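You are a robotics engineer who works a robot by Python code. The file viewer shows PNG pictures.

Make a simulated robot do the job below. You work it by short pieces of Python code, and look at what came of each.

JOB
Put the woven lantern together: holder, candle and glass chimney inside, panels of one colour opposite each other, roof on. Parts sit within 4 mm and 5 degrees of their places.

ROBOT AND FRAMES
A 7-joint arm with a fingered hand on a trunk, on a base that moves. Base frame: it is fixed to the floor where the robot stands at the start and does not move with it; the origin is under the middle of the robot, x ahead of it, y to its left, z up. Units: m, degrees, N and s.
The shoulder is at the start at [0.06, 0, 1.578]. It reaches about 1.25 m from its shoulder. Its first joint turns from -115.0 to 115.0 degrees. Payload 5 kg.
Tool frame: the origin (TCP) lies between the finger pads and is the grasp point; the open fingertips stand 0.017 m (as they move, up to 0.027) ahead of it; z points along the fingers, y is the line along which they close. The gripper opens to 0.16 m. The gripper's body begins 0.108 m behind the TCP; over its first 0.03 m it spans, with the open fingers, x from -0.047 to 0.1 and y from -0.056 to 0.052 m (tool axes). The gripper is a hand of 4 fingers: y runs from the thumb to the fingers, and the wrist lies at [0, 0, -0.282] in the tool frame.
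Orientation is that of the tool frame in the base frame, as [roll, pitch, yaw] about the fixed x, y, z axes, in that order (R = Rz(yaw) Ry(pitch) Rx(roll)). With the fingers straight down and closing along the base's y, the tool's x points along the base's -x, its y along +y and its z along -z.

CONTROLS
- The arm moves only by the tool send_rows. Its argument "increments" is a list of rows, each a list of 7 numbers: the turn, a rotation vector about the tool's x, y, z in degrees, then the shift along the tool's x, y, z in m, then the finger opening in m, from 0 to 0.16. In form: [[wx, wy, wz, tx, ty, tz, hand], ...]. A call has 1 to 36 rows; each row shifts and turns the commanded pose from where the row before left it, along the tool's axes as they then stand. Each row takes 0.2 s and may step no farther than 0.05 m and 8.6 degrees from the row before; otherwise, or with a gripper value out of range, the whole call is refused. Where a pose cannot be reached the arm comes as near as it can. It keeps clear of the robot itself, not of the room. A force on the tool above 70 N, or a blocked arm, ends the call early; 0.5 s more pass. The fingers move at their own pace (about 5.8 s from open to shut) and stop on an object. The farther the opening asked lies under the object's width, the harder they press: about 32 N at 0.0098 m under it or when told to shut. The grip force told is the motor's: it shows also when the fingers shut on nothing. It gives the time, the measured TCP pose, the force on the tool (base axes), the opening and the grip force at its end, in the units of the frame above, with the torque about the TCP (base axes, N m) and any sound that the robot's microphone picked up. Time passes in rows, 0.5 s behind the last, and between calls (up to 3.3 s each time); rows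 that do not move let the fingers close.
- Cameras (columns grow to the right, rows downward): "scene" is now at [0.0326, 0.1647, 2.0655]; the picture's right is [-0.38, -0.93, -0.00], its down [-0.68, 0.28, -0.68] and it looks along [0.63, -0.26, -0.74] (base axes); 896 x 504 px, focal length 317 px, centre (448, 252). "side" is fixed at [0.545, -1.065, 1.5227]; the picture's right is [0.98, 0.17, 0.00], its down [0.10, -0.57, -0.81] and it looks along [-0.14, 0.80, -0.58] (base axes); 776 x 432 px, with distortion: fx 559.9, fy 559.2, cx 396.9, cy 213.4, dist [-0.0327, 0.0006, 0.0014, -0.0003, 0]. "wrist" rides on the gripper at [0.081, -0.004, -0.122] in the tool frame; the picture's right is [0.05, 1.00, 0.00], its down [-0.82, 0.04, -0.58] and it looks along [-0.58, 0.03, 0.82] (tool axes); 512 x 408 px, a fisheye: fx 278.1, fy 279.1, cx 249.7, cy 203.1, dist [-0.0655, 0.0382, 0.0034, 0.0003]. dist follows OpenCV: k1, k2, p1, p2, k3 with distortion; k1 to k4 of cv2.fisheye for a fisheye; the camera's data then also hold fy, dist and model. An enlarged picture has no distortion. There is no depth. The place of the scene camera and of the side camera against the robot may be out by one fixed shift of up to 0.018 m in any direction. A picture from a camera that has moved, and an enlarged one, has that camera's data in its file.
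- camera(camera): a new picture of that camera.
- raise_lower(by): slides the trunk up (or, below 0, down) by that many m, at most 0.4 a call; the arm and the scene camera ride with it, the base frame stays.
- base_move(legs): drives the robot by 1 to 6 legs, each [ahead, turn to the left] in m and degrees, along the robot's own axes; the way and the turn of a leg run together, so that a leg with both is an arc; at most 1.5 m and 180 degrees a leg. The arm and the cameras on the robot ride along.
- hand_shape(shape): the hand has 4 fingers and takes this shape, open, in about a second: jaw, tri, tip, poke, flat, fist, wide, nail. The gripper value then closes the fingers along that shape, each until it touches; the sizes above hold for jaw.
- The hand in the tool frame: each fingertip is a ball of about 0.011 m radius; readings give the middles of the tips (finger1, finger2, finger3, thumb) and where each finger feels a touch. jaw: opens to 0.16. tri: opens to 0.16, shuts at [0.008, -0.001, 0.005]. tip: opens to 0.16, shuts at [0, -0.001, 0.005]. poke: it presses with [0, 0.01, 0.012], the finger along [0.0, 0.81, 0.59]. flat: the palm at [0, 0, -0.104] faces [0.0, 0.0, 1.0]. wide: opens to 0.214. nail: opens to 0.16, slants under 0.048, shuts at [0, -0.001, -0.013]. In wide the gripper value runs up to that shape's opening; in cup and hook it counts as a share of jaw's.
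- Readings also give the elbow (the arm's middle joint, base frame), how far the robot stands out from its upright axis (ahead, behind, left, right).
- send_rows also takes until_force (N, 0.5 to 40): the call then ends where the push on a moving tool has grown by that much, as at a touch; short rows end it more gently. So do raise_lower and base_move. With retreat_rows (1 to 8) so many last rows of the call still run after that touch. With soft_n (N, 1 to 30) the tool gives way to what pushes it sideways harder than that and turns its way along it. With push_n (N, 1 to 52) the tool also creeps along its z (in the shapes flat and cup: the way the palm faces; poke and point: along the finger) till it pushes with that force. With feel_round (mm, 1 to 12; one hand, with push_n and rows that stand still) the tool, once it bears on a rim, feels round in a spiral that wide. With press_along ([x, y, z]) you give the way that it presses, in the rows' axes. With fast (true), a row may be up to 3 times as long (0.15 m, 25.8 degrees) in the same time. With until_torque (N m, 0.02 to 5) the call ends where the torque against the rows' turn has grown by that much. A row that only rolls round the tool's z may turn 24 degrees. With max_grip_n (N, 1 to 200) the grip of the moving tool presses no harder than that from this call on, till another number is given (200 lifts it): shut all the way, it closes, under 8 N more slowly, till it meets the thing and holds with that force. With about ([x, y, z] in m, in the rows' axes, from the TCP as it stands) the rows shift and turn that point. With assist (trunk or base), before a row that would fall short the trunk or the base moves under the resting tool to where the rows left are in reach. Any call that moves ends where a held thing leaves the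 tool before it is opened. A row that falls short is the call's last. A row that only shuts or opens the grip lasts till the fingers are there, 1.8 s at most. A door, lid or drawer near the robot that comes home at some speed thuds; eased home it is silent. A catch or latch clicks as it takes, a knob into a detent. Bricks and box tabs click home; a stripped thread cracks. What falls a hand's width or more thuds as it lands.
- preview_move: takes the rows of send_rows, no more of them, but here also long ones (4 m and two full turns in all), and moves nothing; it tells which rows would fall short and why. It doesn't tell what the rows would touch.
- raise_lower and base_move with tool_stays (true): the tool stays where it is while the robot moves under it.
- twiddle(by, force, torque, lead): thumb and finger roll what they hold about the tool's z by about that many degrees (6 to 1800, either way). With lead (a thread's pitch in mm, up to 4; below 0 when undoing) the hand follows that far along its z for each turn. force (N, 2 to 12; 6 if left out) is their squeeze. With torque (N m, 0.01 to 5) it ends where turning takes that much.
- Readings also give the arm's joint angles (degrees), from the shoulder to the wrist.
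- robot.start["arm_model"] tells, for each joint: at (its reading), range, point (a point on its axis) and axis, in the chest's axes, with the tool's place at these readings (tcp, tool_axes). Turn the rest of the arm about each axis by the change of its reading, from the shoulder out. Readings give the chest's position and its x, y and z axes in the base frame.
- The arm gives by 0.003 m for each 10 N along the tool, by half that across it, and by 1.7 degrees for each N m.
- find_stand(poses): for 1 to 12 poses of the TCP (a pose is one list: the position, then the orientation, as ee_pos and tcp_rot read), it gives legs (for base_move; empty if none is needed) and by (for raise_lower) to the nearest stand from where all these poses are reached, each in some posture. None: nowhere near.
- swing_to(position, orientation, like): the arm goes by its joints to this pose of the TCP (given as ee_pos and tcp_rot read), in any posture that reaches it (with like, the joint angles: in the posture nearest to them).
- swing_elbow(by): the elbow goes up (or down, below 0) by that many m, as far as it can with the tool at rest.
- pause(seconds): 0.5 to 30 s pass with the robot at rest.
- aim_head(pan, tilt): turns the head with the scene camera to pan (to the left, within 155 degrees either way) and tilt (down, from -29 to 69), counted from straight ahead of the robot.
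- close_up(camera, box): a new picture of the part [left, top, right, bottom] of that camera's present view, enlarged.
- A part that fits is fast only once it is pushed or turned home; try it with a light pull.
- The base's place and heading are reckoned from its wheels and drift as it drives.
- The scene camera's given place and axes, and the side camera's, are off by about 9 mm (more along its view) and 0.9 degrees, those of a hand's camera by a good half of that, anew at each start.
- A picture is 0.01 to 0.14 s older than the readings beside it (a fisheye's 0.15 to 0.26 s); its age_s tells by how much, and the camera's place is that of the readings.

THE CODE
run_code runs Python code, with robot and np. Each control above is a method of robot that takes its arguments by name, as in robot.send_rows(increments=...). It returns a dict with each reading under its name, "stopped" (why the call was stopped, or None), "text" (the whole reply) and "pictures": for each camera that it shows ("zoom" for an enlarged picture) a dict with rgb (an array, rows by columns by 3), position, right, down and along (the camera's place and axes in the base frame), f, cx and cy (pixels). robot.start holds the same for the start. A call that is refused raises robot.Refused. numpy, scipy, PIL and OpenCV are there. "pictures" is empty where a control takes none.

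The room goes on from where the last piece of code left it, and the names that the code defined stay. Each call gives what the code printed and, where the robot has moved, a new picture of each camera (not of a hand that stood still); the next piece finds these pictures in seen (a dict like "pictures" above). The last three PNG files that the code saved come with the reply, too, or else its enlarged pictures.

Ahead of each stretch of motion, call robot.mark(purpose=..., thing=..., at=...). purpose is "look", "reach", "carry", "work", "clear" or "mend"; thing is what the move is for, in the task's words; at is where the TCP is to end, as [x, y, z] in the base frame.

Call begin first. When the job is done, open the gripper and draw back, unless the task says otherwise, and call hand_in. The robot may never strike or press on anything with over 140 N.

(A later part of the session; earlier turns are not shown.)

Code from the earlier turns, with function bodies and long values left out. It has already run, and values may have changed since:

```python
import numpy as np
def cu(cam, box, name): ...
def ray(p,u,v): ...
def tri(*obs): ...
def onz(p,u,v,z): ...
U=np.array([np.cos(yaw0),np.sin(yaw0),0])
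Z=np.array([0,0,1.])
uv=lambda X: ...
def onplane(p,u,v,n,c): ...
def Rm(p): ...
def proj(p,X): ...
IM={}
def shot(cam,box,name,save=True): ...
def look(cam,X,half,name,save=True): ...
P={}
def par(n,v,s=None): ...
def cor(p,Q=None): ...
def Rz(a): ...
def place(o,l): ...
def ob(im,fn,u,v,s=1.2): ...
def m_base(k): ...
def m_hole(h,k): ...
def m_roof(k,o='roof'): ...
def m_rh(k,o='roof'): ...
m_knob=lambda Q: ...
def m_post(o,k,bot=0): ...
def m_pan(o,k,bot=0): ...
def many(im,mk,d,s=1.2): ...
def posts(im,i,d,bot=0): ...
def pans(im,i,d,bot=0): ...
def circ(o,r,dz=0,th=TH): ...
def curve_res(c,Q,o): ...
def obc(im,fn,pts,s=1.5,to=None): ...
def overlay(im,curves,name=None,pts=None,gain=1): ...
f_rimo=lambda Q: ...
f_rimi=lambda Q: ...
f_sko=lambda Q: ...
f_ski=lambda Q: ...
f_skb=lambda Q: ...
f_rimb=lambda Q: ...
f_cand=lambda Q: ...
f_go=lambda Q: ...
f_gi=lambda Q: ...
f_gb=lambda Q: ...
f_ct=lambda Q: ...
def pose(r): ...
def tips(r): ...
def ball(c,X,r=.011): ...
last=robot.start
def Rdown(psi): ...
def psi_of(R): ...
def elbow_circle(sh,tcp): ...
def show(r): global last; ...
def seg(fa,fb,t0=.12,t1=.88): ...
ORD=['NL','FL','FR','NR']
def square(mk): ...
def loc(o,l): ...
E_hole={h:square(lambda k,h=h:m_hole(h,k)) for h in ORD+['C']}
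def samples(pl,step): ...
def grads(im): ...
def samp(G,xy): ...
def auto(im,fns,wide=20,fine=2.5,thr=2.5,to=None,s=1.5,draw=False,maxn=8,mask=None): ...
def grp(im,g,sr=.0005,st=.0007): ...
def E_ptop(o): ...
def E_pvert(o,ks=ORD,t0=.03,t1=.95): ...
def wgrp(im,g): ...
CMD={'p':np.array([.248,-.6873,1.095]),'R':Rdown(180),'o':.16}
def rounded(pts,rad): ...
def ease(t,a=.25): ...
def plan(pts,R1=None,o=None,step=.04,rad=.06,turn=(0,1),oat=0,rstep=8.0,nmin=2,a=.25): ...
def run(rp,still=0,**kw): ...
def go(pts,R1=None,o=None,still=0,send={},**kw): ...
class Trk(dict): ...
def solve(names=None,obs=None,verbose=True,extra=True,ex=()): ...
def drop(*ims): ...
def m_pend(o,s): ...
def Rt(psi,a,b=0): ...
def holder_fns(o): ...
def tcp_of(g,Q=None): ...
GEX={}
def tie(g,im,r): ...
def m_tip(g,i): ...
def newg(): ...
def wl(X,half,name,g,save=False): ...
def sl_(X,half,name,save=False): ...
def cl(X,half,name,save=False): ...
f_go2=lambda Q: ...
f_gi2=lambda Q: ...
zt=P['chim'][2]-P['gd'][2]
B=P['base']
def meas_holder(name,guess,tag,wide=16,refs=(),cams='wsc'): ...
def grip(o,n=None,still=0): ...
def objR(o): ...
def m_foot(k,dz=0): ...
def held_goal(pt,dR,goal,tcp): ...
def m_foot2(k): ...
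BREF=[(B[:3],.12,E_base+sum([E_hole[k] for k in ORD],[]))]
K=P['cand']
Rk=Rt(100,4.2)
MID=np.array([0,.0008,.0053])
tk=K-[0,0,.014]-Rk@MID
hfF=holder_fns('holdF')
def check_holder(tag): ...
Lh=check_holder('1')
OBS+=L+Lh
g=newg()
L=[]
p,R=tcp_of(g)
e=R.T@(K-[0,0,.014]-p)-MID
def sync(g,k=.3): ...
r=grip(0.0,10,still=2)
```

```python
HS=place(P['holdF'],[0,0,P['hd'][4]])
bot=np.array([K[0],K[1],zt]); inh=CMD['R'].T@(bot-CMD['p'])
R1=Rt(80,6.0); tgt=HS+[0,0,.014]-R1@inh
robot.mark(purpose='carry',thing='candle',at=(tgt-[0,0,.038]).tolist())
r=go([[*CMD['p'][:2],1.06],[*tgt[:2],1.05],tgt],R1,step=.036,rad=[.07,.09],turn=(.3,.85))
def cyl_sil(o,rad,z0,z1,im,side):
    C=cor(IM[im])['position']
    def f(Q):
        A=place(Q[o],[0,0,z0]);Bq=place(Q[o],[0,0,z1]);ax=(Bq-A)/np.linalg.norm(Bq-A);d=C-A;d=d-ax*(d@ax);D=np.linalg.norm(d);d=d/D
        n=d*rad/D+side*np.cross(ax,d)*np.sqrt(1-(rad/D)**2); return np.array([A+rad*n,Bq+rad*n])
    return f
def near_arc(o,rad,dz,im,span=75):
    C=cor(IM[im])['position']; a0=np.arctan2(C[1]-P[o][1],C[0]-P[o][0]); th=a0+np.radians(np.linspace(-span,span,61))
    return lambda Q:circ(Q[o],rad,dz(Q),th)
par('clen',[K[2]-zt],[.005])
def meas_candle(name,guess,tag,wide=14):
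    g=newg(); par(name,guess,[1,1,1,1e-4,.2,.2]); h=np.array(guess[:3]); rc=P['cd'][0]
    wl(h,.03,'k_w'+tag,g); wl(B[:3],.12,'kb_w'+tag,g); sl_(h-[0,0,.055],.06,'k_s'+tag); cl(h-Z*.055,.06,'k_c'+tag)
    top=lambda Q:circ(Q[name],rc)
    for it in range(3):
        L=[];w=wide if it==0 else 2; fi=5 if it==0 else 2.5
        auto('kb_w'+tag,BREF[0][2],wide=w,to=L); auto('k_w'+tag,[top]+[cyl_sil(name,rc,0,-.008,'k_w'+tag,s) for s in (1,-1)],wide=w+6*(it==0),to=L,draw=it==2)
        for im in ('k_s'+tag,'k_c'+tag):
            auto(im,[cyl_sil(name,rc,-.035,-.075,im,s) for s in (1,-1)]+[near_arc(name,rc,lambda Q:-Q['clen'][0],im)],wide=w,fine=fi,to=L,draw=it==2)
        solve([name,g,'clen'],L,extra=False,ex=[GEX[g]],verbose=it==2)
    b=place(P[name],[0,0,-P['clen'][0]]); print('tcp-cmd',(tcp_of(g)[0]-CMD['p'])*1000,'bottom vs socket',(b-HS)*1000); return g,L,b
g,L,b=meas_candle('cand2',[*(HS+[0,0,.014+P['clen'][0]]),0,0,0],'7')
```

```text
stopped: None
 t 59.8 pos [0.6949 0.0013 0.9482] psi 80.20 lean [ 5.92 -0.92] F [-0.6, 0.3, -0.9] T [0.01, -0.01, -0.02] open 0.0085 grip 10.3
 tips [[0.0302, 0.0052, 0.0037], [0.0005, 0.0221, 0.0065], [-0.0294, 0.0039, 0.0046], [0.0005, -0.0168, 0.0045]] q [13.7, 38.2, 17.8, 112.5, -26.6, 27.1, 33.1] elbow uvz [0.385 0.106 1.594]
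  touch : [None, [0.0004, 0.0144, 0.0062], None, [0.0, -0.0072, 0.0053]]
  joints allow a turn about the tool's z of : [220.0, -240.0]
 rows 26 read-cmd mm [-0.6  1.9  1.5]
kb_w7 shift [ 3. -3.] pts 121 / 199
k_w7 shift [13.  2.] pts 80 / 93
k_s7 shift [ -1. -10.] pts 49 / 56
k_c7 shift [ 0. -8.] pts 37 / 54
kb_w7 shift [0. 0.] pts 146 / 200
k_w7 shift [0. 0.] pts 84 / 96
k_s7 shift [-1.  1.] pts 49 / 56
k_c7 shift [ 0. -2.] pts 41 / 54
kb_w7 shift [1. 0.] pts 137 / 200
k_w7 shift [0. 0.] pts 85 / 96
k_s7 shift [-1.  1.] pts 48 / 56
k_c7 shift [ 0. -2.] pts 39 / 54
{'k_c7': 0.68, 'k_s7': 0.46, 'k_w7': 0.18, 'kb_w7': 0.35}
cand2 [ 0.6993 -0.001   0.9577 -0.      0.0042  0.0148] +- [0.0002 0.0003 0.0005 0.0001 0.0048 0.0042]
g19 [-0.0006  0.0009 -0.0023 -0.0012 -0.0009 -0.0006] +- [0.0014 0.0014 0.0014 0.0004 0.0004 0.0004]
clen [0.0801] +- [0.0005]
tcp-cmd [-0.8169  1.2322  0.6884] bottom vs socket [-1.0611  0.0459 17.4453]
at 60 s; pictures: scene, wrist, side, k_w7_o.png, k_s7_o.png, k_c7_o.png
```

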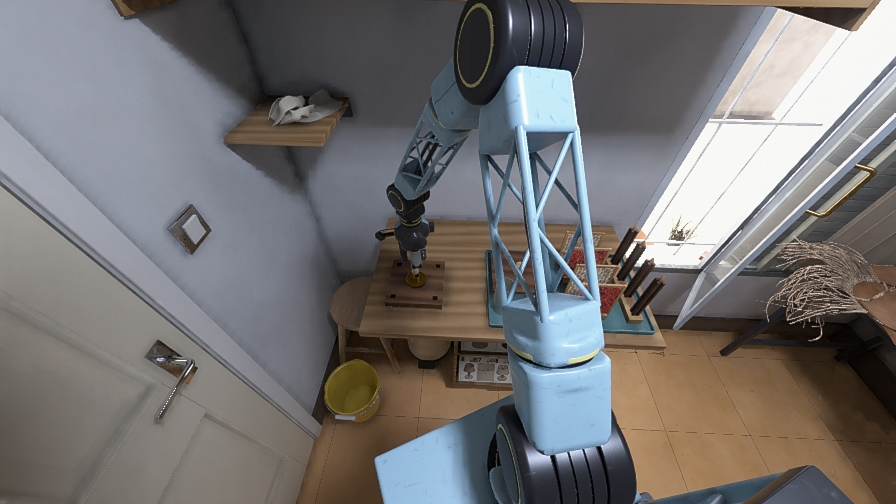

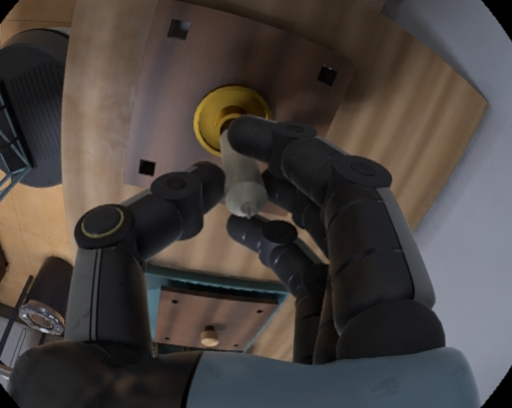

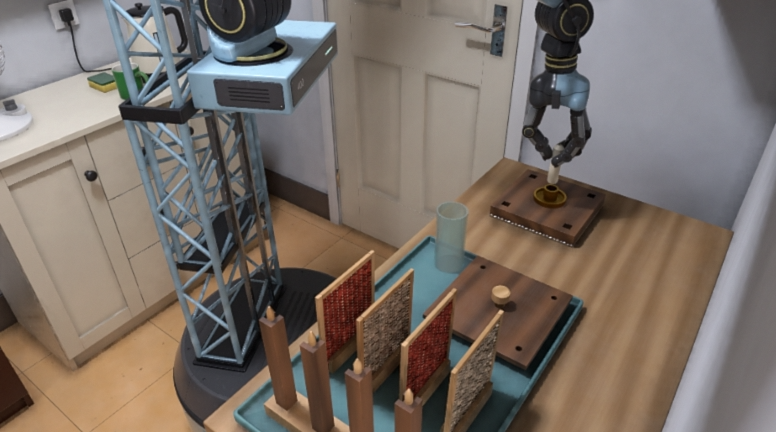

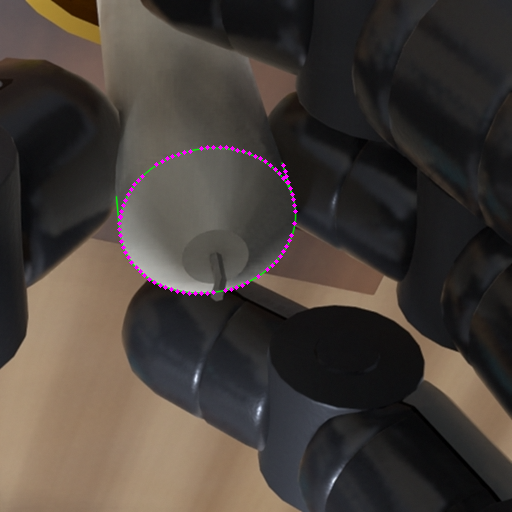

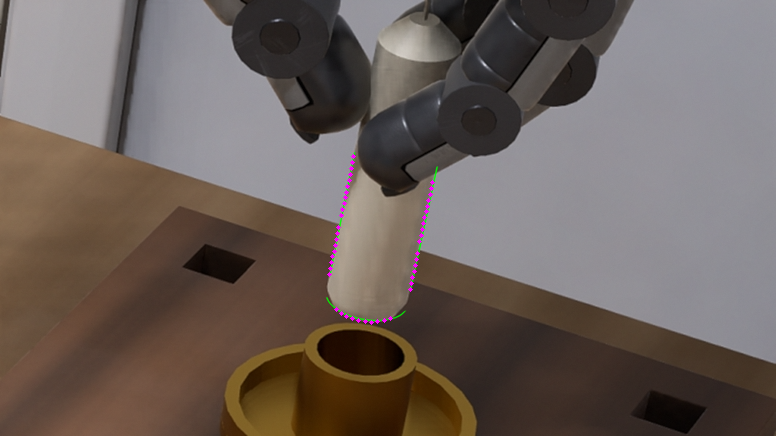

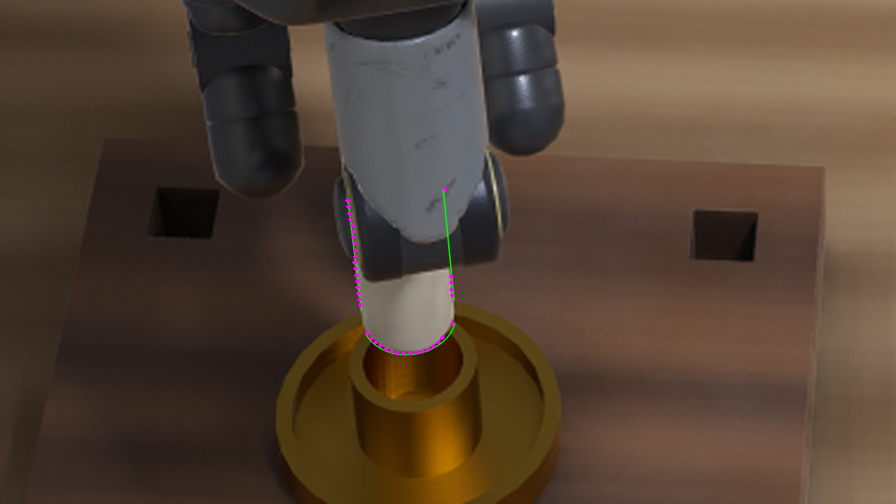

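```python
rc=P['cd'][0]; L=[o for o in L if o[0] in ('kb_w7','k_w7')]
auto('k_s7',[cyl_sil('cand2',rc,-.035,-.075,'k_s7',s) for s in (1,-1)]+[lambda Q:circ(Q['cand2'],rc)],wide=0,fine=3.5,to=L)
auto('k_c7',[cyl_sil('cand2',rc,-.061,-.075,'k_c7',s) for s in (1,-1)],wide=0,fine=4,to=L,draw=True)
solve(['cand2',g],L,extra=False,ex=[GEX[g]])
b=place(P['cand2'],[0,0,-.0823]); print((b-HS)*1000)
p,R=tcp_of(g); sync(g,.6)
tgt,R1=held_goal(b,objR(P['cand2']).T,HS+[0,0,.004],p)
r=go([tgt,tgt-[0,0,.033]],R1,step=.005,rad=.002,a=.1,turn=(0,.25),send=dict(until_force=4))
print('bottom below socket top mm',((tgt[2]-.004)-pose(r)[0][2])*1000)
sl_(HS+[0,0,.02],.06,'k_s8',True)
```

```text
k_s7 shift [0. 0.] pts 43 / 75
k_c7 shift [0. 0.] pts 11 / 12
{'k_c7': 0.2, 'k_s7': 0.28, 'k_w7': 0.19, 'kb_w7': 0.35}
cand2 [ 0.6994 -0.0006  0.9582  0.      0.0029  0.0197] +- [0.0002 0.0003 0.0002 0.0001 0.0041 0.0037]
g19 [-0.001   0.0017 -0.0021 -0.0009 -0.0007 -0.0006] +- [0.0015 0.0012 0.0013 0.0003 0.0004 0.0003]
[-1.3344  0.3113 15.6563]
stopped: stopped in row 10: the force on the tool changed by as much as was asked; the commanded pose now lies on the row's line, as far along as the tool got
 t 62.5 pos [0.6966 0.0009 0.9042] psi 80.00 lean [ 7.05 -1.34] F [0.4, -0.4, 1.7] T [0.0, 0.03, 0.02] open 0.0095 grip 10.1
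 tips [[0.0302, 0.0052, 0.0037], [0.0005, 0.0221, 0.0065], [-0.0294, 0.0039, 0.0046], [-0.0001, -0.0175, 0.003]] q [10.4, 41.5, 13.7, 113.0, -28.8, 21.7, 35.7] elbow uvz [0.403 0.129 1.573]
  touch : [None, [0.0, 0.014, 0.0068], None, [0.0003, -0.0083, 0.0049]]
  joints allow a turn about the tool's z of : [220.0, -240.0]
  stopped in row 10 : the force on the tool changed by as much as was asked; the commanded pose now lies on the row's line, as far along as the tool got
 rows 10 read-cmd mm [0. 0. 0.]
bottom below socket top mm 27.475784828576376
at 63 s; pictures: scene, wrist, side, k_c7_o.png, k_s8.png
```

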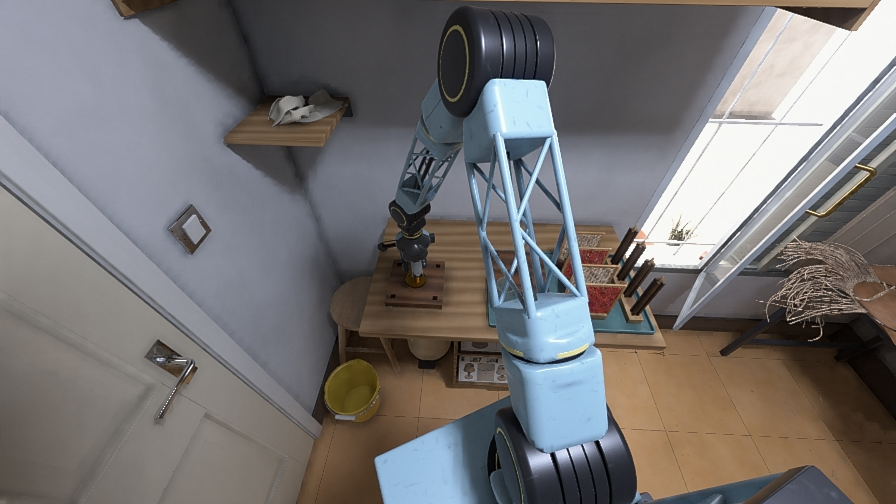

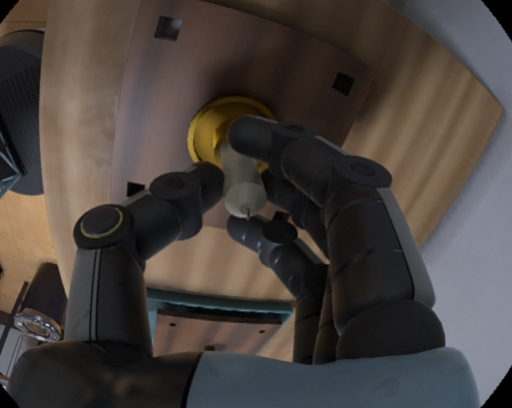

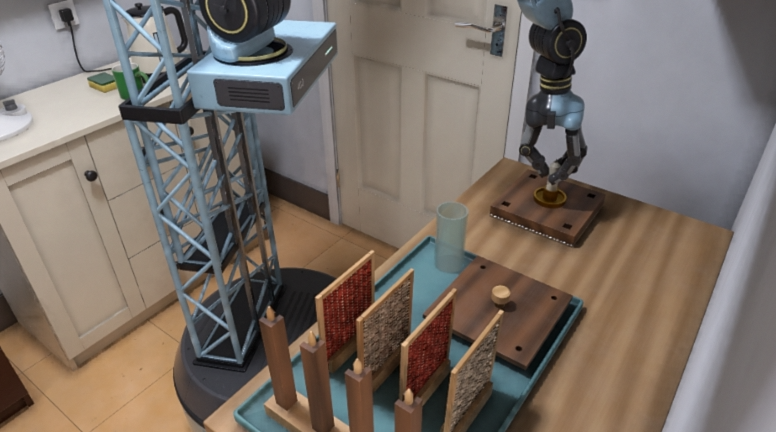

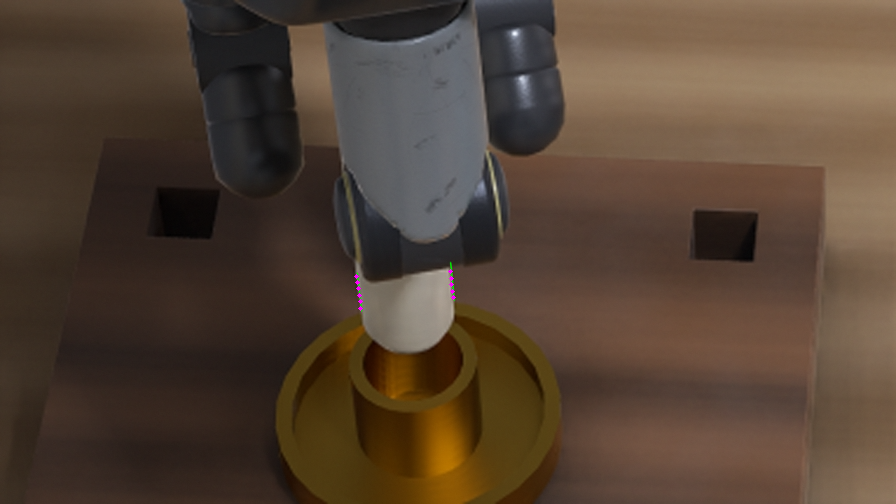

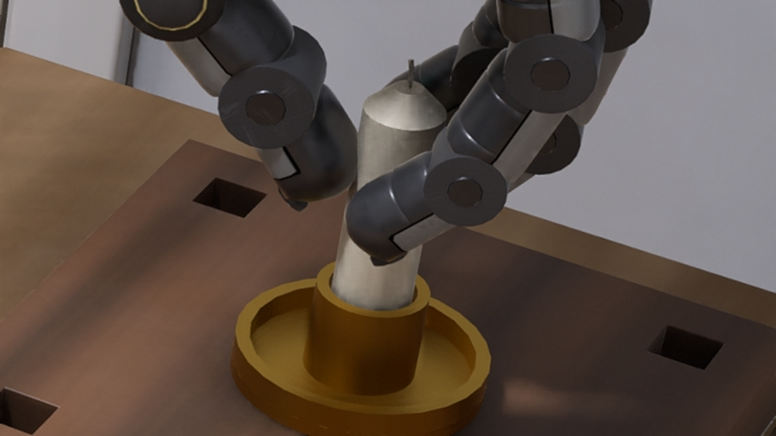

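```python
CMD['R']=R1; CMD['p']=np.array([tgt[0],tgt[1],CMD['p'][2]])
robot.mark(purpose='clear',thing='candle',at=(CMD['p']+[0,0,.07]).tolist())
r=grip(.036)
G=P['chim']; Rg=Rt(75,2.2); MG=np.array([0,-.0005,.0053]); tg=G-[0,0,.018]-Rg@MG
robot.mark(purpose='reach',thing='glass chimney',at=tg.tolist())
r=go([[*CMD['p'][:2],1.0],[*tg[:2],1.01],tg+[0,0,.045]],Rg,.082,rad=[.06,.04],turn=(.15,.8))
g=newg(); par('candF',[*(HS+[0,0,.0567]),0,0,0],[1,1,1,1e-4,.2,.2])
def check_candle(tag):
    sl_(P['candF'][:3]-[0,0,.03],.07,'kF_s'+tag);cl(P['candF'][:3]-[0,0,.03],.08,'kF_c'+tag)
    for it in range(2):
        L=[]
        for im in ('kF_s'+tag,'kF_c'+tag): auto(im,[cyl_sil('candF',rc,-.003,-.05,im,s) for s in (1,-1)]+[lambda Q:circ(Q['candF'],rc)],wide=8 if it==0 else 1,to=L,draw=it==1)
        solve(['candF'],L,extra=False,verbose=it==1)
    print('candle top vs socket',(P['candF'][:3]-HS)*1000)
check_candle('1')
wl(G,.05,'g_w1',g); L=[]; auto('g_w1',[f_go,f_gi],wide=15,to=L,draw=True); solve([g],L,extra=False,ex=[GEX[g]]); print('tcp-cmd',(tcp_of(g)[0]-CMD['p'])*1000)
```

```text
stopped: None
 t 64.2 pos [0.6968 0.001  0.9039] psi 80.10 lean [ 6.94 -1.41] F [0.8, 0.6, 1.4] T [-0.03, -0.02, -0.02] open 0.0357 grip 0.1
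 tips [[0.0292, 0.0287, 0.0071], [-0.0009, 0.031, 0.0068], [-0.0295, 0.0273, 0.0059], [0.0003, -0.0306, 0.0045]] q [10.3, 41.5, 13.6, 112.9, -28.8, 21.7, 35.7] elbow uvz [0.403 0.129 1.573]
  mean force : [-0.19, -0.12, 0.53]
  joints allow a turn about the tool's z of : [220.0, -240.0]
stopped: None
 t 67.4 pos [ 0.504  -0.2296  0.9661] psi 75.00 lean [ 2.15 -0.47] F [1.1, -0.5, 0.2] T [0.0, 0.0, 0.03] open 0.082 grip 0.1
 tips [[0.0306, 0.0515, 0.0055], [-0.0003, 0.0513, 0.0075], [-0.0294, 0.0511, 0.0057], [-0.0001, -0.0539, 0.0041]] q [43.7, 28.3, 18.6, 129.4, -21.3, 23.0, 7.2] elbow uvz [ 0.316 -0.047  1.649]
  joints allow a turn about the tool's z of : [250.0, -220.0]
 rows 14 read-cmd mm [ 2.2 -2.3  1.1]
kF_s1 shift [0. 0.] pts 59 / 70
kF_c1 shift [ 3. -1.] pts 63 / 65
kF_s1 shift [0. 0.] pts 58 / 70
kF_c1 shift [1. 0.] pts 63 / 65
{'kF_c1': 0.07, 'kF_s1': 0.16}
candF [ 0.6991 -0.0013  0.9172 -0.      0.0006 -0.0008] +- [0.0002 0.0002 0.0002 0.0001 0.0064 0.0062]
candle top vs socket [-0.0247 -0.6188 56.9996]
g_w1 shift [-1.  1.] pts 236 / 246
{'g_w1': 0.08}
g20 [ 0.0007 -0.0009 -0.0002  0.0001  0.      0.0002] +- [0.0015 0.0015 0.0015 0.0003 0.0003 0.0004]
tcp-cmd [ 2.0404 -1.0238  1.6941]
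at 67 s; pictures: scene, wrist, side, kF_s1_o.png, kF_c1_o.png, g_w1_o.png
```

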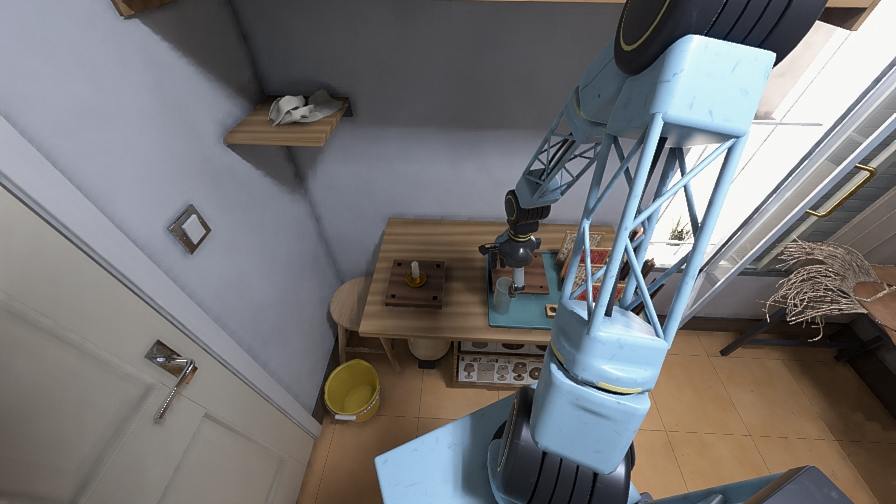

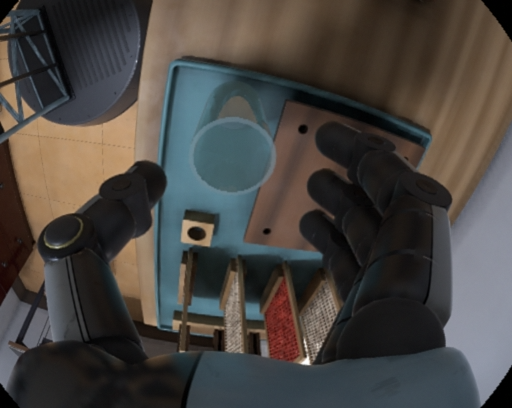

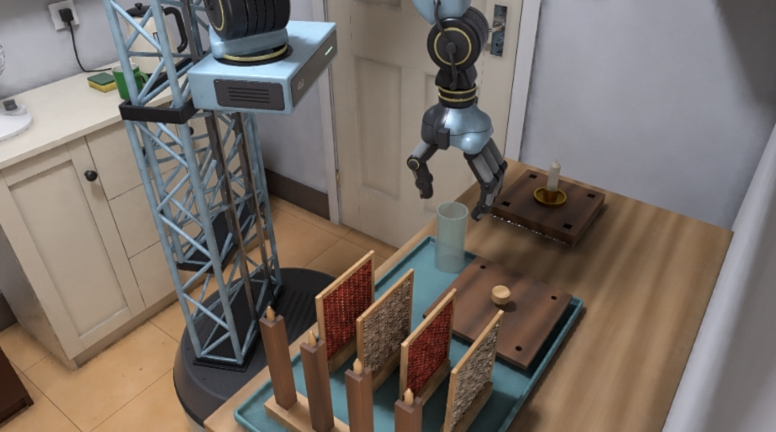

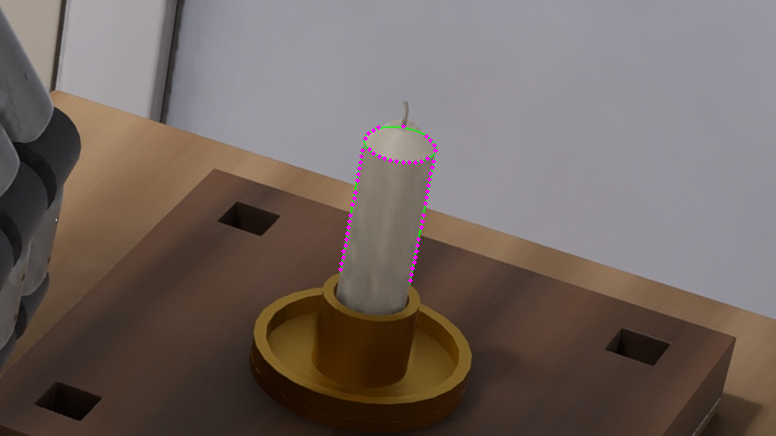

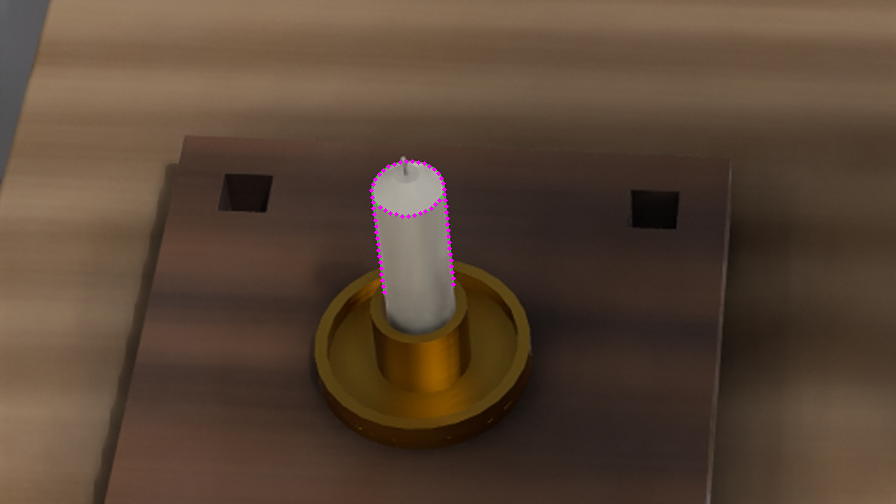

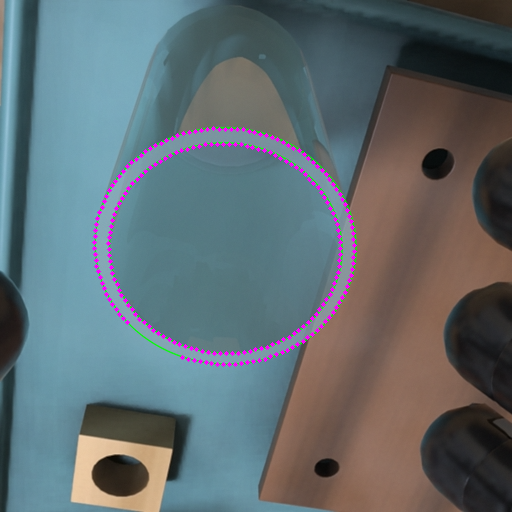

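```python
import re,ast
def cmd_est():
    t=robot.preview_move(increments=[[0,0,0,0,0,0,CMD['o']]])['text']
    F=np.array(ast.literal_eval(re.search(r'\[\[.*\]\]',t).group(0)))
    return (F-np.array(last['fingertips'])@CMD['R'].T).mean(0)
print('preview-cmd',(cmd_est()-CMD['p'])*1000)
OBS+=L; sync(g,.6)
r=go([tg],step=.015)
g=newg(); wl(G,.05,'g_w2',g); L=[]; auto('g_w2',[f_go,f_gi],wide=20,to=L,draw=True); solve([g],L,extra=False,ex=[GEX[g]]); p,R=tcp_of(g); e=R.T@(G-[0,0,.018]-p)-MG; print('pinch err',e*1000,'tcp-cmd',(p-CMD['p'])*1000,'preview-cmd',(cmd_est()-CMD['p'])*1000)
if not r['stopped'] and 'touch' not in r and abs(e[:2]).max()<.002 and len(L[0][2])>90: OBS+=L; r=grip(0.0,12,still=4)
```

```text
preview-cmd [ 0.8245 -0.6444  1.0061]
stopped: None
 t 68.8 pos [ 0.5034 -0.2288  0.9208] psi 75.00 lean [ 2.25 -0.5 ] F [-0.9, -0.4, -0.1] T [0.0, -0.01, -0.04] open 0.082 grip 0.0
 tips [[0.0306, 0.0515, 0.0055], [-0.0003, 0.0513, 0.0075], [-0.0294, 0.0511, 0.0057], [-0.0001, -0.0539, 0.0041]] q [39.7, 33.1, 14.0, 129.6, -24.0, 17.5, 9.8] elbow uvz [ 0.354 -0.041  1.62 ]
  joints allow a turn about the tool's z of : [250.0, -220.0]
 rows 5 read-cmd mm [ 1.6 -1.5  0.8]
g_w2 shift [-8. -4.] pts 227 / 229
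{'g_w2': 0.09}
g21 [-0.0008 -0.0016  0.0003  0.0013 -0.0007  0.0009] +- [0.0016 0.0016 0.0016 0.0003 0.0003 0.0004]
pinch err [ 0.6    -0.9502  1.5974] tcp-cmd [ 0.6917 -0.8131  1.6338] preview-cmd [-0.4255 -0.6444  0.0061]
stopped: None
 t 72.5 pos [ 0.5034 -0.2289  0.9205] psi 75.00 lean [ 2.22 -0.6 ] F [0.2, -0.7, -0.1] T [-0.01, -0.02, 0.0] open 0.0419 grip 12.0
 tips [[0.0298, 0.0218, 0.0066], [-0.0004, 0.0347, 0.0055], [-0.0303, 0.0173, 0.0059], [-0.0006, -0.0397, 0.0039]] q [39.6, 33.1, 13.9, 129.6, -24.1, 17.4, 9.8] elbow uvz [ 0.354 -0.042  1.622]
  mean force : [0.04, 0.05, 0.04]
  touch : [[0.0251, 0.0157, 0.0067], [-0.001, 0.0276, 0.0057], [-0.023, 0.0118, 0.0064], [0.0007, -0.0296, 0.0042]]
  joints allow a turn about the tool's z of : [250.0, -220.0]
at 73 s; pictures: scene, wrist, side, g_w2_o.png
```

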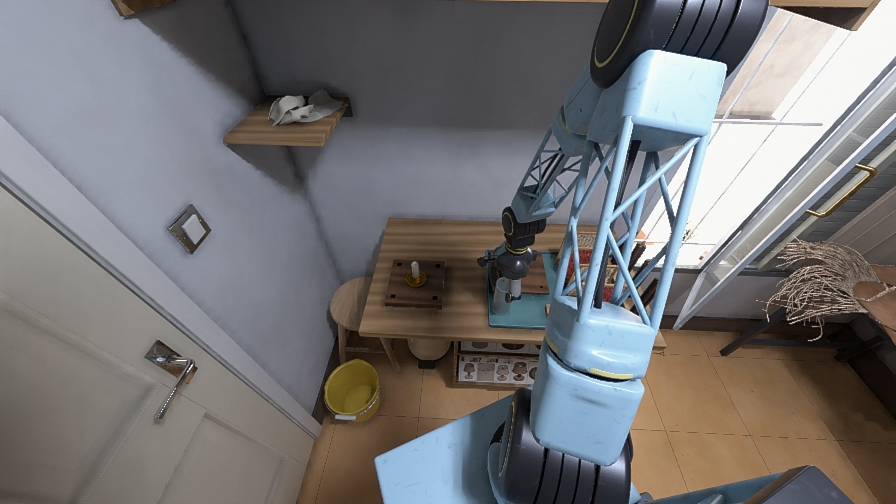

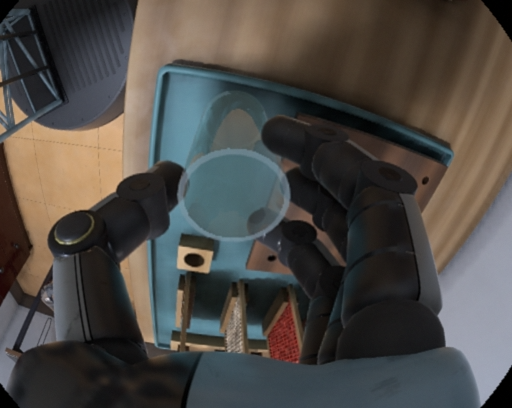

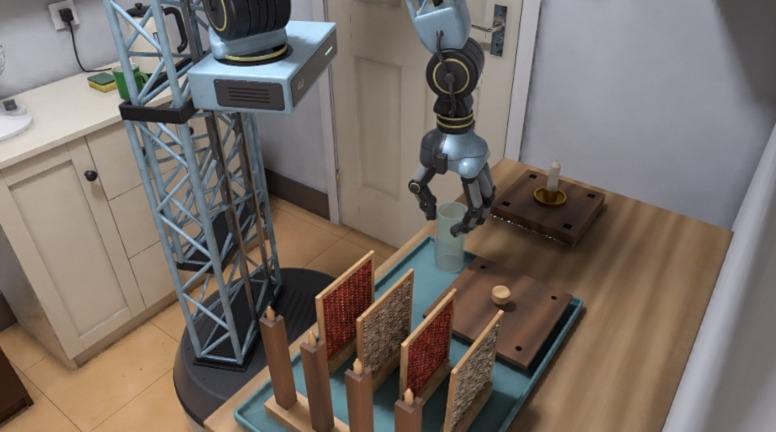

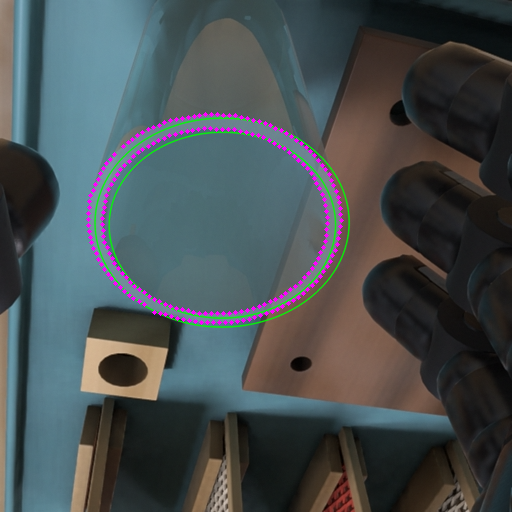

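```python
GL=P['gd'][2]; rg=P['gd'][0]; DF=place(P['holdF'],[0,0,P['hd'][5]])
inh=CMD['R'].T@(G-[0,0,GL]-p); CMD['p']=cmd_est()
R1=Rt(75,2.2); tgt=DF+[0,0,.112]-R1@inh
robot.mark(purpose='carry',thing='glass chimney',at=(DF-R1@inh).tolist())
r=go([[*CMD['p'][:2],1.075],[*tgt[:2],1.085],tgt],R1,step=.034,rad=[.11,.03])
def meas_chim(name,guess,tag,wide=14,bottom=True):
    g=newg(); par(name,guess,[1,1,1,1e-4,.2,.2]); h=np.array(guess[:3])
    wl(h,.05,'g_w'+tag,g); wl(B[:3],.12,'gb_w'+tag,g); sl_(h-[0,0,.065],.075,'g_s'+tag); cl(h-Z*.075,.075,'g_c'+tag)
    top=[lambda Q:circ(Q[name],rg),lambda Q:circ(Q[name],P['gd'][1])]
    for it in range(3):
        L=[];w=wide if it==0 else 1; fi=5 if it==0 else 2.5
        auto('gb_w'+tag,BREF[0][2],wide=w,to=L); auto('g_w'+tag,top,wide=w+6*(it==0),to=L,draw=it==2)
        auto('g_s'+tag,top[:1],wide=w,to=L)
        for im in ('g_s'+tag,'g_c'+tag):
            auto(im,[cyl_sil(name,rg,-.05,-.115,im,s) for s in (1,-1)]+[near_arc(name,rg,lambda Q:-GL,im)]*bottom,wide=w,fine=fi,to=L,draw=it==2,thr=1.5)
        solve([name,g],L,extra=False,ex=[GEX[g]],verbose=it==2)
    b=place(P[name],[0,0,-GL]); print('tcp-cmd',(tcp_of(g)[0]-CMD['p'])*1000,'bottom vs dish floor',(b-DF)*1000); return g,L,b
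g,L,b=meas_chim('chim3',[*(DF+[0,0,.112+GL]),0,0,0],'3')
check_holder('2');
```

```text
stopped: None
 t 76.4 pos [ 0.6996 -0.0017  1.0594] psi 75.10 lean [ 2.03 -0.54] F [0.0, -1.1, -1.7] T [0.01, -0.03, 0.01] open 0.0419 grip 12.2
 tips [[0.0298, 0.0218, 0.0066], [-0.0004, 0.0347, 0.0055], [-0.0303, 0.0173, 0.0059], [-0.0006, -0.0397, 0.0039]] q [19.7, 31.1, 25.4, 107.2, -19.6, 43.8, 31.3] elbow uvz [0.342 0.072 1.635]
  touch : [[0.0252, 0.0145, 0.0061], [-0.0011, 0.0269, 0.0063], [-0.024, 0.012, 0.0056], [0.0018, -0.0289, 0.0039]]
  joints allow a turn about the tool's z of : [210.0, -240.0]
 rows 17 read-cmd mm [-0.5 -0.1 -0.7]
gb_w3 shift [ 1. -2.] pts 153 / 216
g_w3 shift [-4.  7.] pts 210 / 230
g_s3 shift [-3. -5.] pts 61 / 67
g_s3 shift [-4. -3.] pts 80 / 85
g_c3 shift [5. 1.] pts 82 / 87
gb_w3 shift [1. 0.] pts 158 / 218
g_w3 shift [0. 0.] pts 211 / 232
g_s3 shift [-1. -1.] pts 61 / 67
g_s3 shift [0. 0.] pts 74 / 85
g_c3 shift [0. 1.] pts 84 / 87
gb_w3 shift [1. 0.] pts 162 / 218
g_w3 shift [0. 0.] pts 213 / 232
g_s3 shift [-1. -1.] pts 61 / 67
g_s3 shift [0. 0.] pts 69 / 85
g_c3 shift [0. 1.] pts 84 / 87
{'g_c3': 0.36, 'g_s3': 0.4, 'g_w3': 0.07, 'gb_w3': 0.34}
chim3 [ 0.6984 -0.0014  1.0727  0.     -0.0045  0.0097] +- [0.0003 0.0002 0.0001 0.0001 0.0029 0.0032]
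g22 [-0.0021  0.0019 -0.0003  0.0004 -0.0001 -0.0006] +- [0.0011 0.001  0.0013 0.0004 0.0004 0.0003]
tcp-cmd [-0.7908 -0.7825 -0.2868] bottom vs dish floor [ -1.9578  -1.2601 113.5841]
hF_s2 shift [-1.  0.] pts 56 / 56
hF_s2 shift [0. 0.] pts 87 / 126
hF_c2 shift [0. 0.] pts 61 / 61
hF_c2 shift [0. 0.] pts 96 / 134
{'hF_c2': 0.06, 'hF_s2': 0.16}
holdF [ 0.6992 -0.0007  0.8412  0.      0.0016 -0.0027] +- [0.0002 0.0002 0.0002 0.0001 0.0087 0.0089]
holder vs base [ 0.1103  0.0999 11.5861]
at 76 s; pictures: scene, wrist, side, g_s3_o.png, g_c3_o.png, hF_s2_o.png
```

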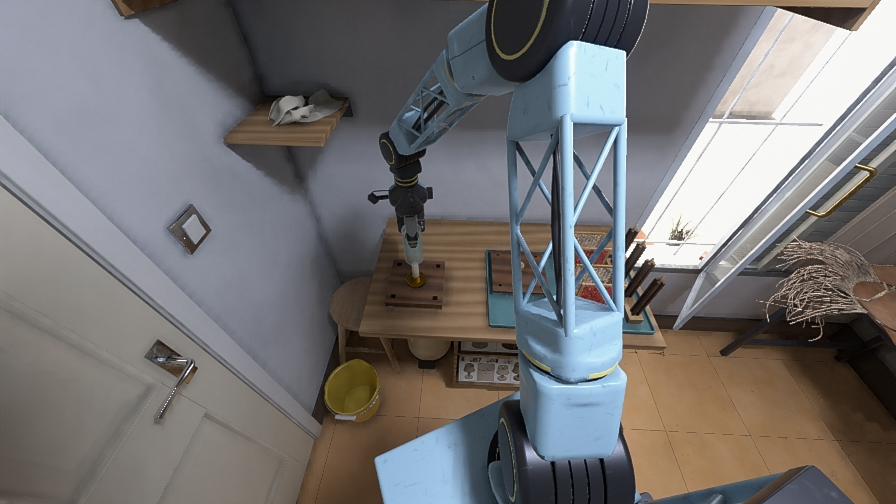

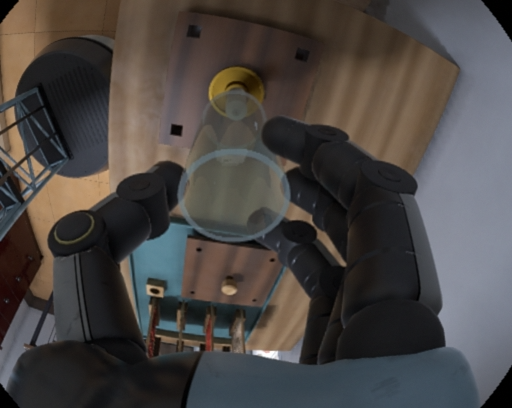

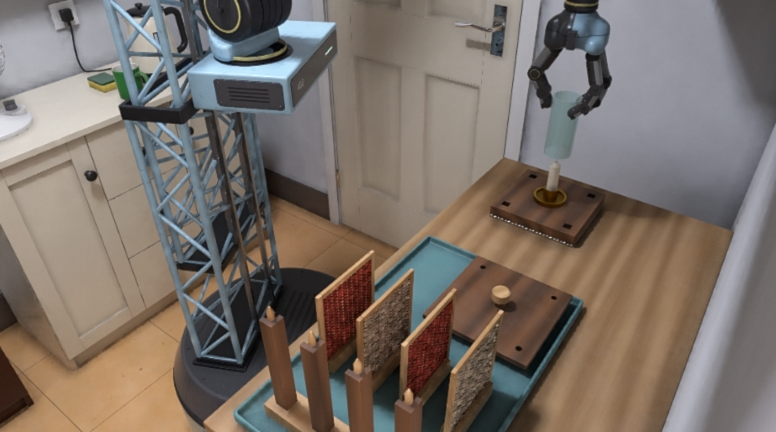

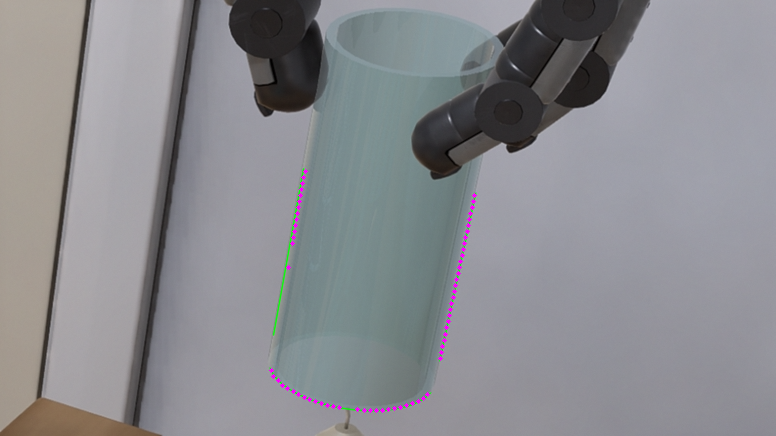

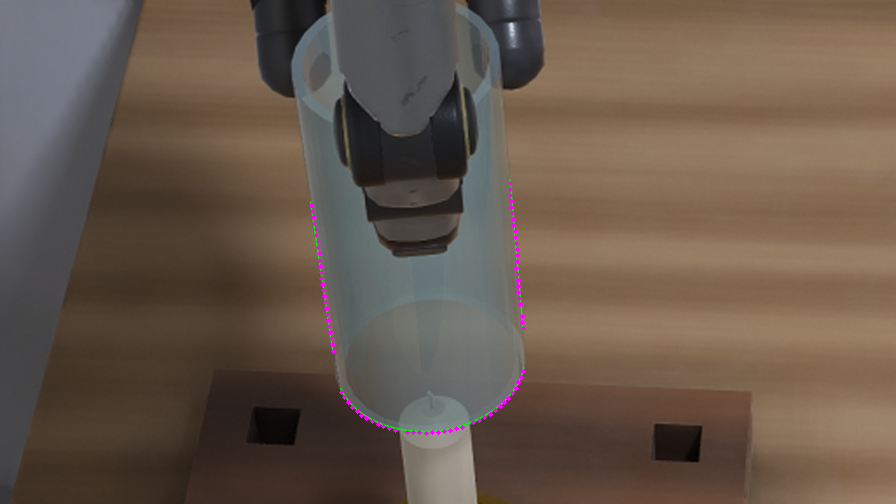

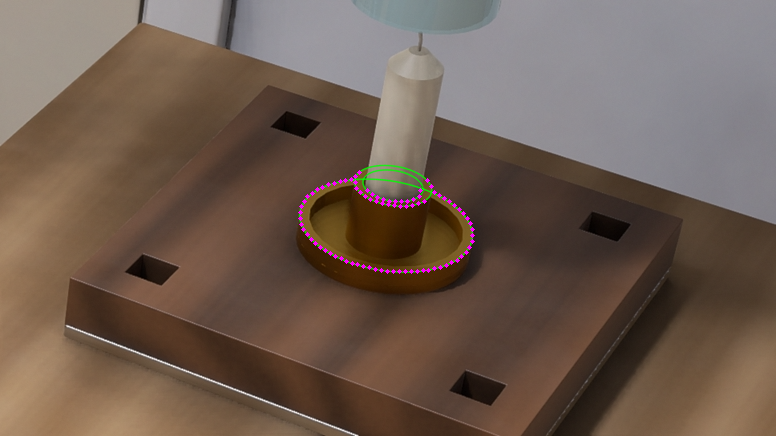

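```python
p,R=tcp_of(g); sync(g,.3)
tgt,R1=held_goal(b,objR(P['chim3']).T,DF+[0,0,.014],p)
r=go([tgt+[0,0,.08],tgt],R1,step=.02,rad=.02,turn=(0,.4))
g,L,b=meas_chim('chim4',[*(DF+[0,0,.014+GL]),0,0,0],'4',wide=10)
e=b-DF
if np.hypot(*e[:2])<.0025:
    sync(g,1); p0=CMD['p'].copy()
    r=go([p0-[e[0],e[1],.005],p0-[e[0],e[1],e[2]+.003]],step=.004,rad=.002,a=.1,send=dict(until_force=4))
    print('sank',(p0-pose(r)[0])*1000)
    g,L,b=meas_chim('chim5',[*(DF+[0,0,GL]),0,0,0],'5',wide=10,bottom=False)
```

```text
stopped: None
 t 78.2 pos [ 0.6995 -0.002   0.9582] psi 75.00 lean [ 2.61 -0.29] F [-0.5, 0.9, -2.7] T [-0.02, 0.0, -0.01] open 0.0419 grip 12.4
 tips [[0.0298, 0.0218, 0.0066], [-0.0004, 0.0347, 0.0055], [-0.0303, 0.0173, 0.0059], [-0.0006, -0.0397, 0.0039]] q [16.5, 38.9, 21.2, 109.3, -24.9, 33.4, 35.7] elbow uvz [0.39  0.093 1.594]
  touch : [[0.0247, 0.0151, 0.0062], [-0.0014, 0.0276, 0.0056], [-0.0237, 0.012, 0.0058], [0.0006, -0.0293, 0.0035]]
  joints allow a turn about the tool's z of : [210.0, -240.0]
 rows 7 read-cmd mm [-0.7 -0.3 -2. ]
gb_w4 shift [1. 0.] pts 147 / 204
g_w4 shift [-9.  0.] pts 220 / 229
g_s4 shift [-5.  2.] pts 66 / 70
g_s4 shift [-3.  4.] pts 81 / 83
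g_c4 shift [0. 4.] pts 84 / 84
gb_w4 shift [0. 0.] pts 153 / 204
g_w4 shift [0. 0.] pts 217 / 228
g_s4 shift [ 1. -1.] pts 67 / 70
g_s4 shift [0. 1.] pts 80 / 83
g_c4 shift [0. 1.] pts 84 / 84
gb_w4 shift [0. 0.] pts 152 / 204
g_w4 shift [0. 0.] pts 216 / 228
g_s4 shift [ 1. -1.] pts 67 / 70
g_s4 shift [0. 1.] pts 80 / 83
g_c4 shift [ 0. -1.] pts 84 / 84
{'g_c4': 0.2, 'g_s4': 0.26, 'g_w4': 0.08, 'gb_w4': 0.26}
chim4 [ 0.6975 -0.0004  0.9719 -0.     -0.0006 -0.0093] +- [0.0002 0.0002 0.0002 0.0001 0.0025 0.0026]
g23 [ 0.0004  0.0017  0.0004  0.0005 -0.     -0.001 ] +- [0.0012 0.0012 0.0013 0.0003 0.0003 0.0003]
tcp-cmd [-1.2201  0.3233 -1.0598] bottom vs dish floor [-0.4294  0.2735 12.7117]
stopped: stopped in row 5: the force on the tool changed by as much as was asked; the commanded pose now lies on the row's line, as far along as the tool got
 t 80.0 pos [ 0.7019 -0.0017  0.9463] psi 75.00 lean [ 2.64 -0.19] F [-0.1, 0.5, 0.8] T [0.03, 0.04, 0.01] open 0.0419 grip 11.5
 tips [[0.0298, 0.0218, 0.0066], [-0.0004, 0.0347, 0.0055], [-0.0303, 0.0173, 0.0059], [-0.0006, -0.0397, 0.0039]] q [15.9, 40.1, 20.4, 109.1, -25.3, 32.4, 36.0] elbow uvz [0.399 0.097 1.582]
  touch : [[0.0252, 0.015, 0.0067], [-0.0006, 0.0274, 0.0062], [-0.0243, 0.0122, 0.006], [0.0016, -0.0296, 0.0042]]
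  joints allow a turn about the tool's z of : [210.0, -240.0]
  stopped in row 5 : the force on the tool changed by as much as was asked; the commanded pose now lies on the row's line, as far along as the tool got
 rows 5 read-cmd mm [0. 0. 0.]
sank [-2.9233  0.3703 12.8773]
gb_w5 shift [ 1. -2.] pts 130 / 200
g_w5 shift [0. 0.] pts 215 / 229
g_s5 shift [-1. -1.] pts 66 / 70
g_s5 shift [-2. 10.] pts 48 / 53
g_c5 shift [-1. 10.] pts 46 / 46
gb_w5 shift [0. 0.] pts 141 / 200
g_w5 shift [0. 0.] pts 220 / 231
g_s5 shift [0. 0.] pts 66 / 70
g_s5 shift [ 0. -1.] pts 48 / 53
g_c5 shift [0. 0.] pts 46 / 46
gb_w5 shift [1. 0.] pts 139 / 200
g_w5 shift [0. 0.] pts 222 / 232
g_s5 shift [0. 0.] pts 67 / 70
g_s5 shift [ 0. -1.] pts 48 / 53
g_c5 shift [ 0. -1.] pts 46 / 46
{'g_c5': 0.2, 'g_s5': 0.19, 'g_w5': 0.05, 'gb_w5': 0.23}
chim5 [ 0.6989 -0.0003  0.9593  0.      0.003  -0.0038] +- [0.0002 0.0002 0.0002 0.0001 0.0027 0.0029]
g24 [ 0.0004  0.0022 -0.0011 -0.     -0.0005 -0.0012] +- [0.0013 0.0013 0.0013 0.0003 0.0003 0.0003]
tcp-cmd [-1.6183  0.3115 -0.1145] bottom vs dish floor [0.2612 0.7683 0.1122]
at 80 s; pictures: scene, wrist, side, g_w5_o.png, g_s5_o.png, g_c5_o.png
```

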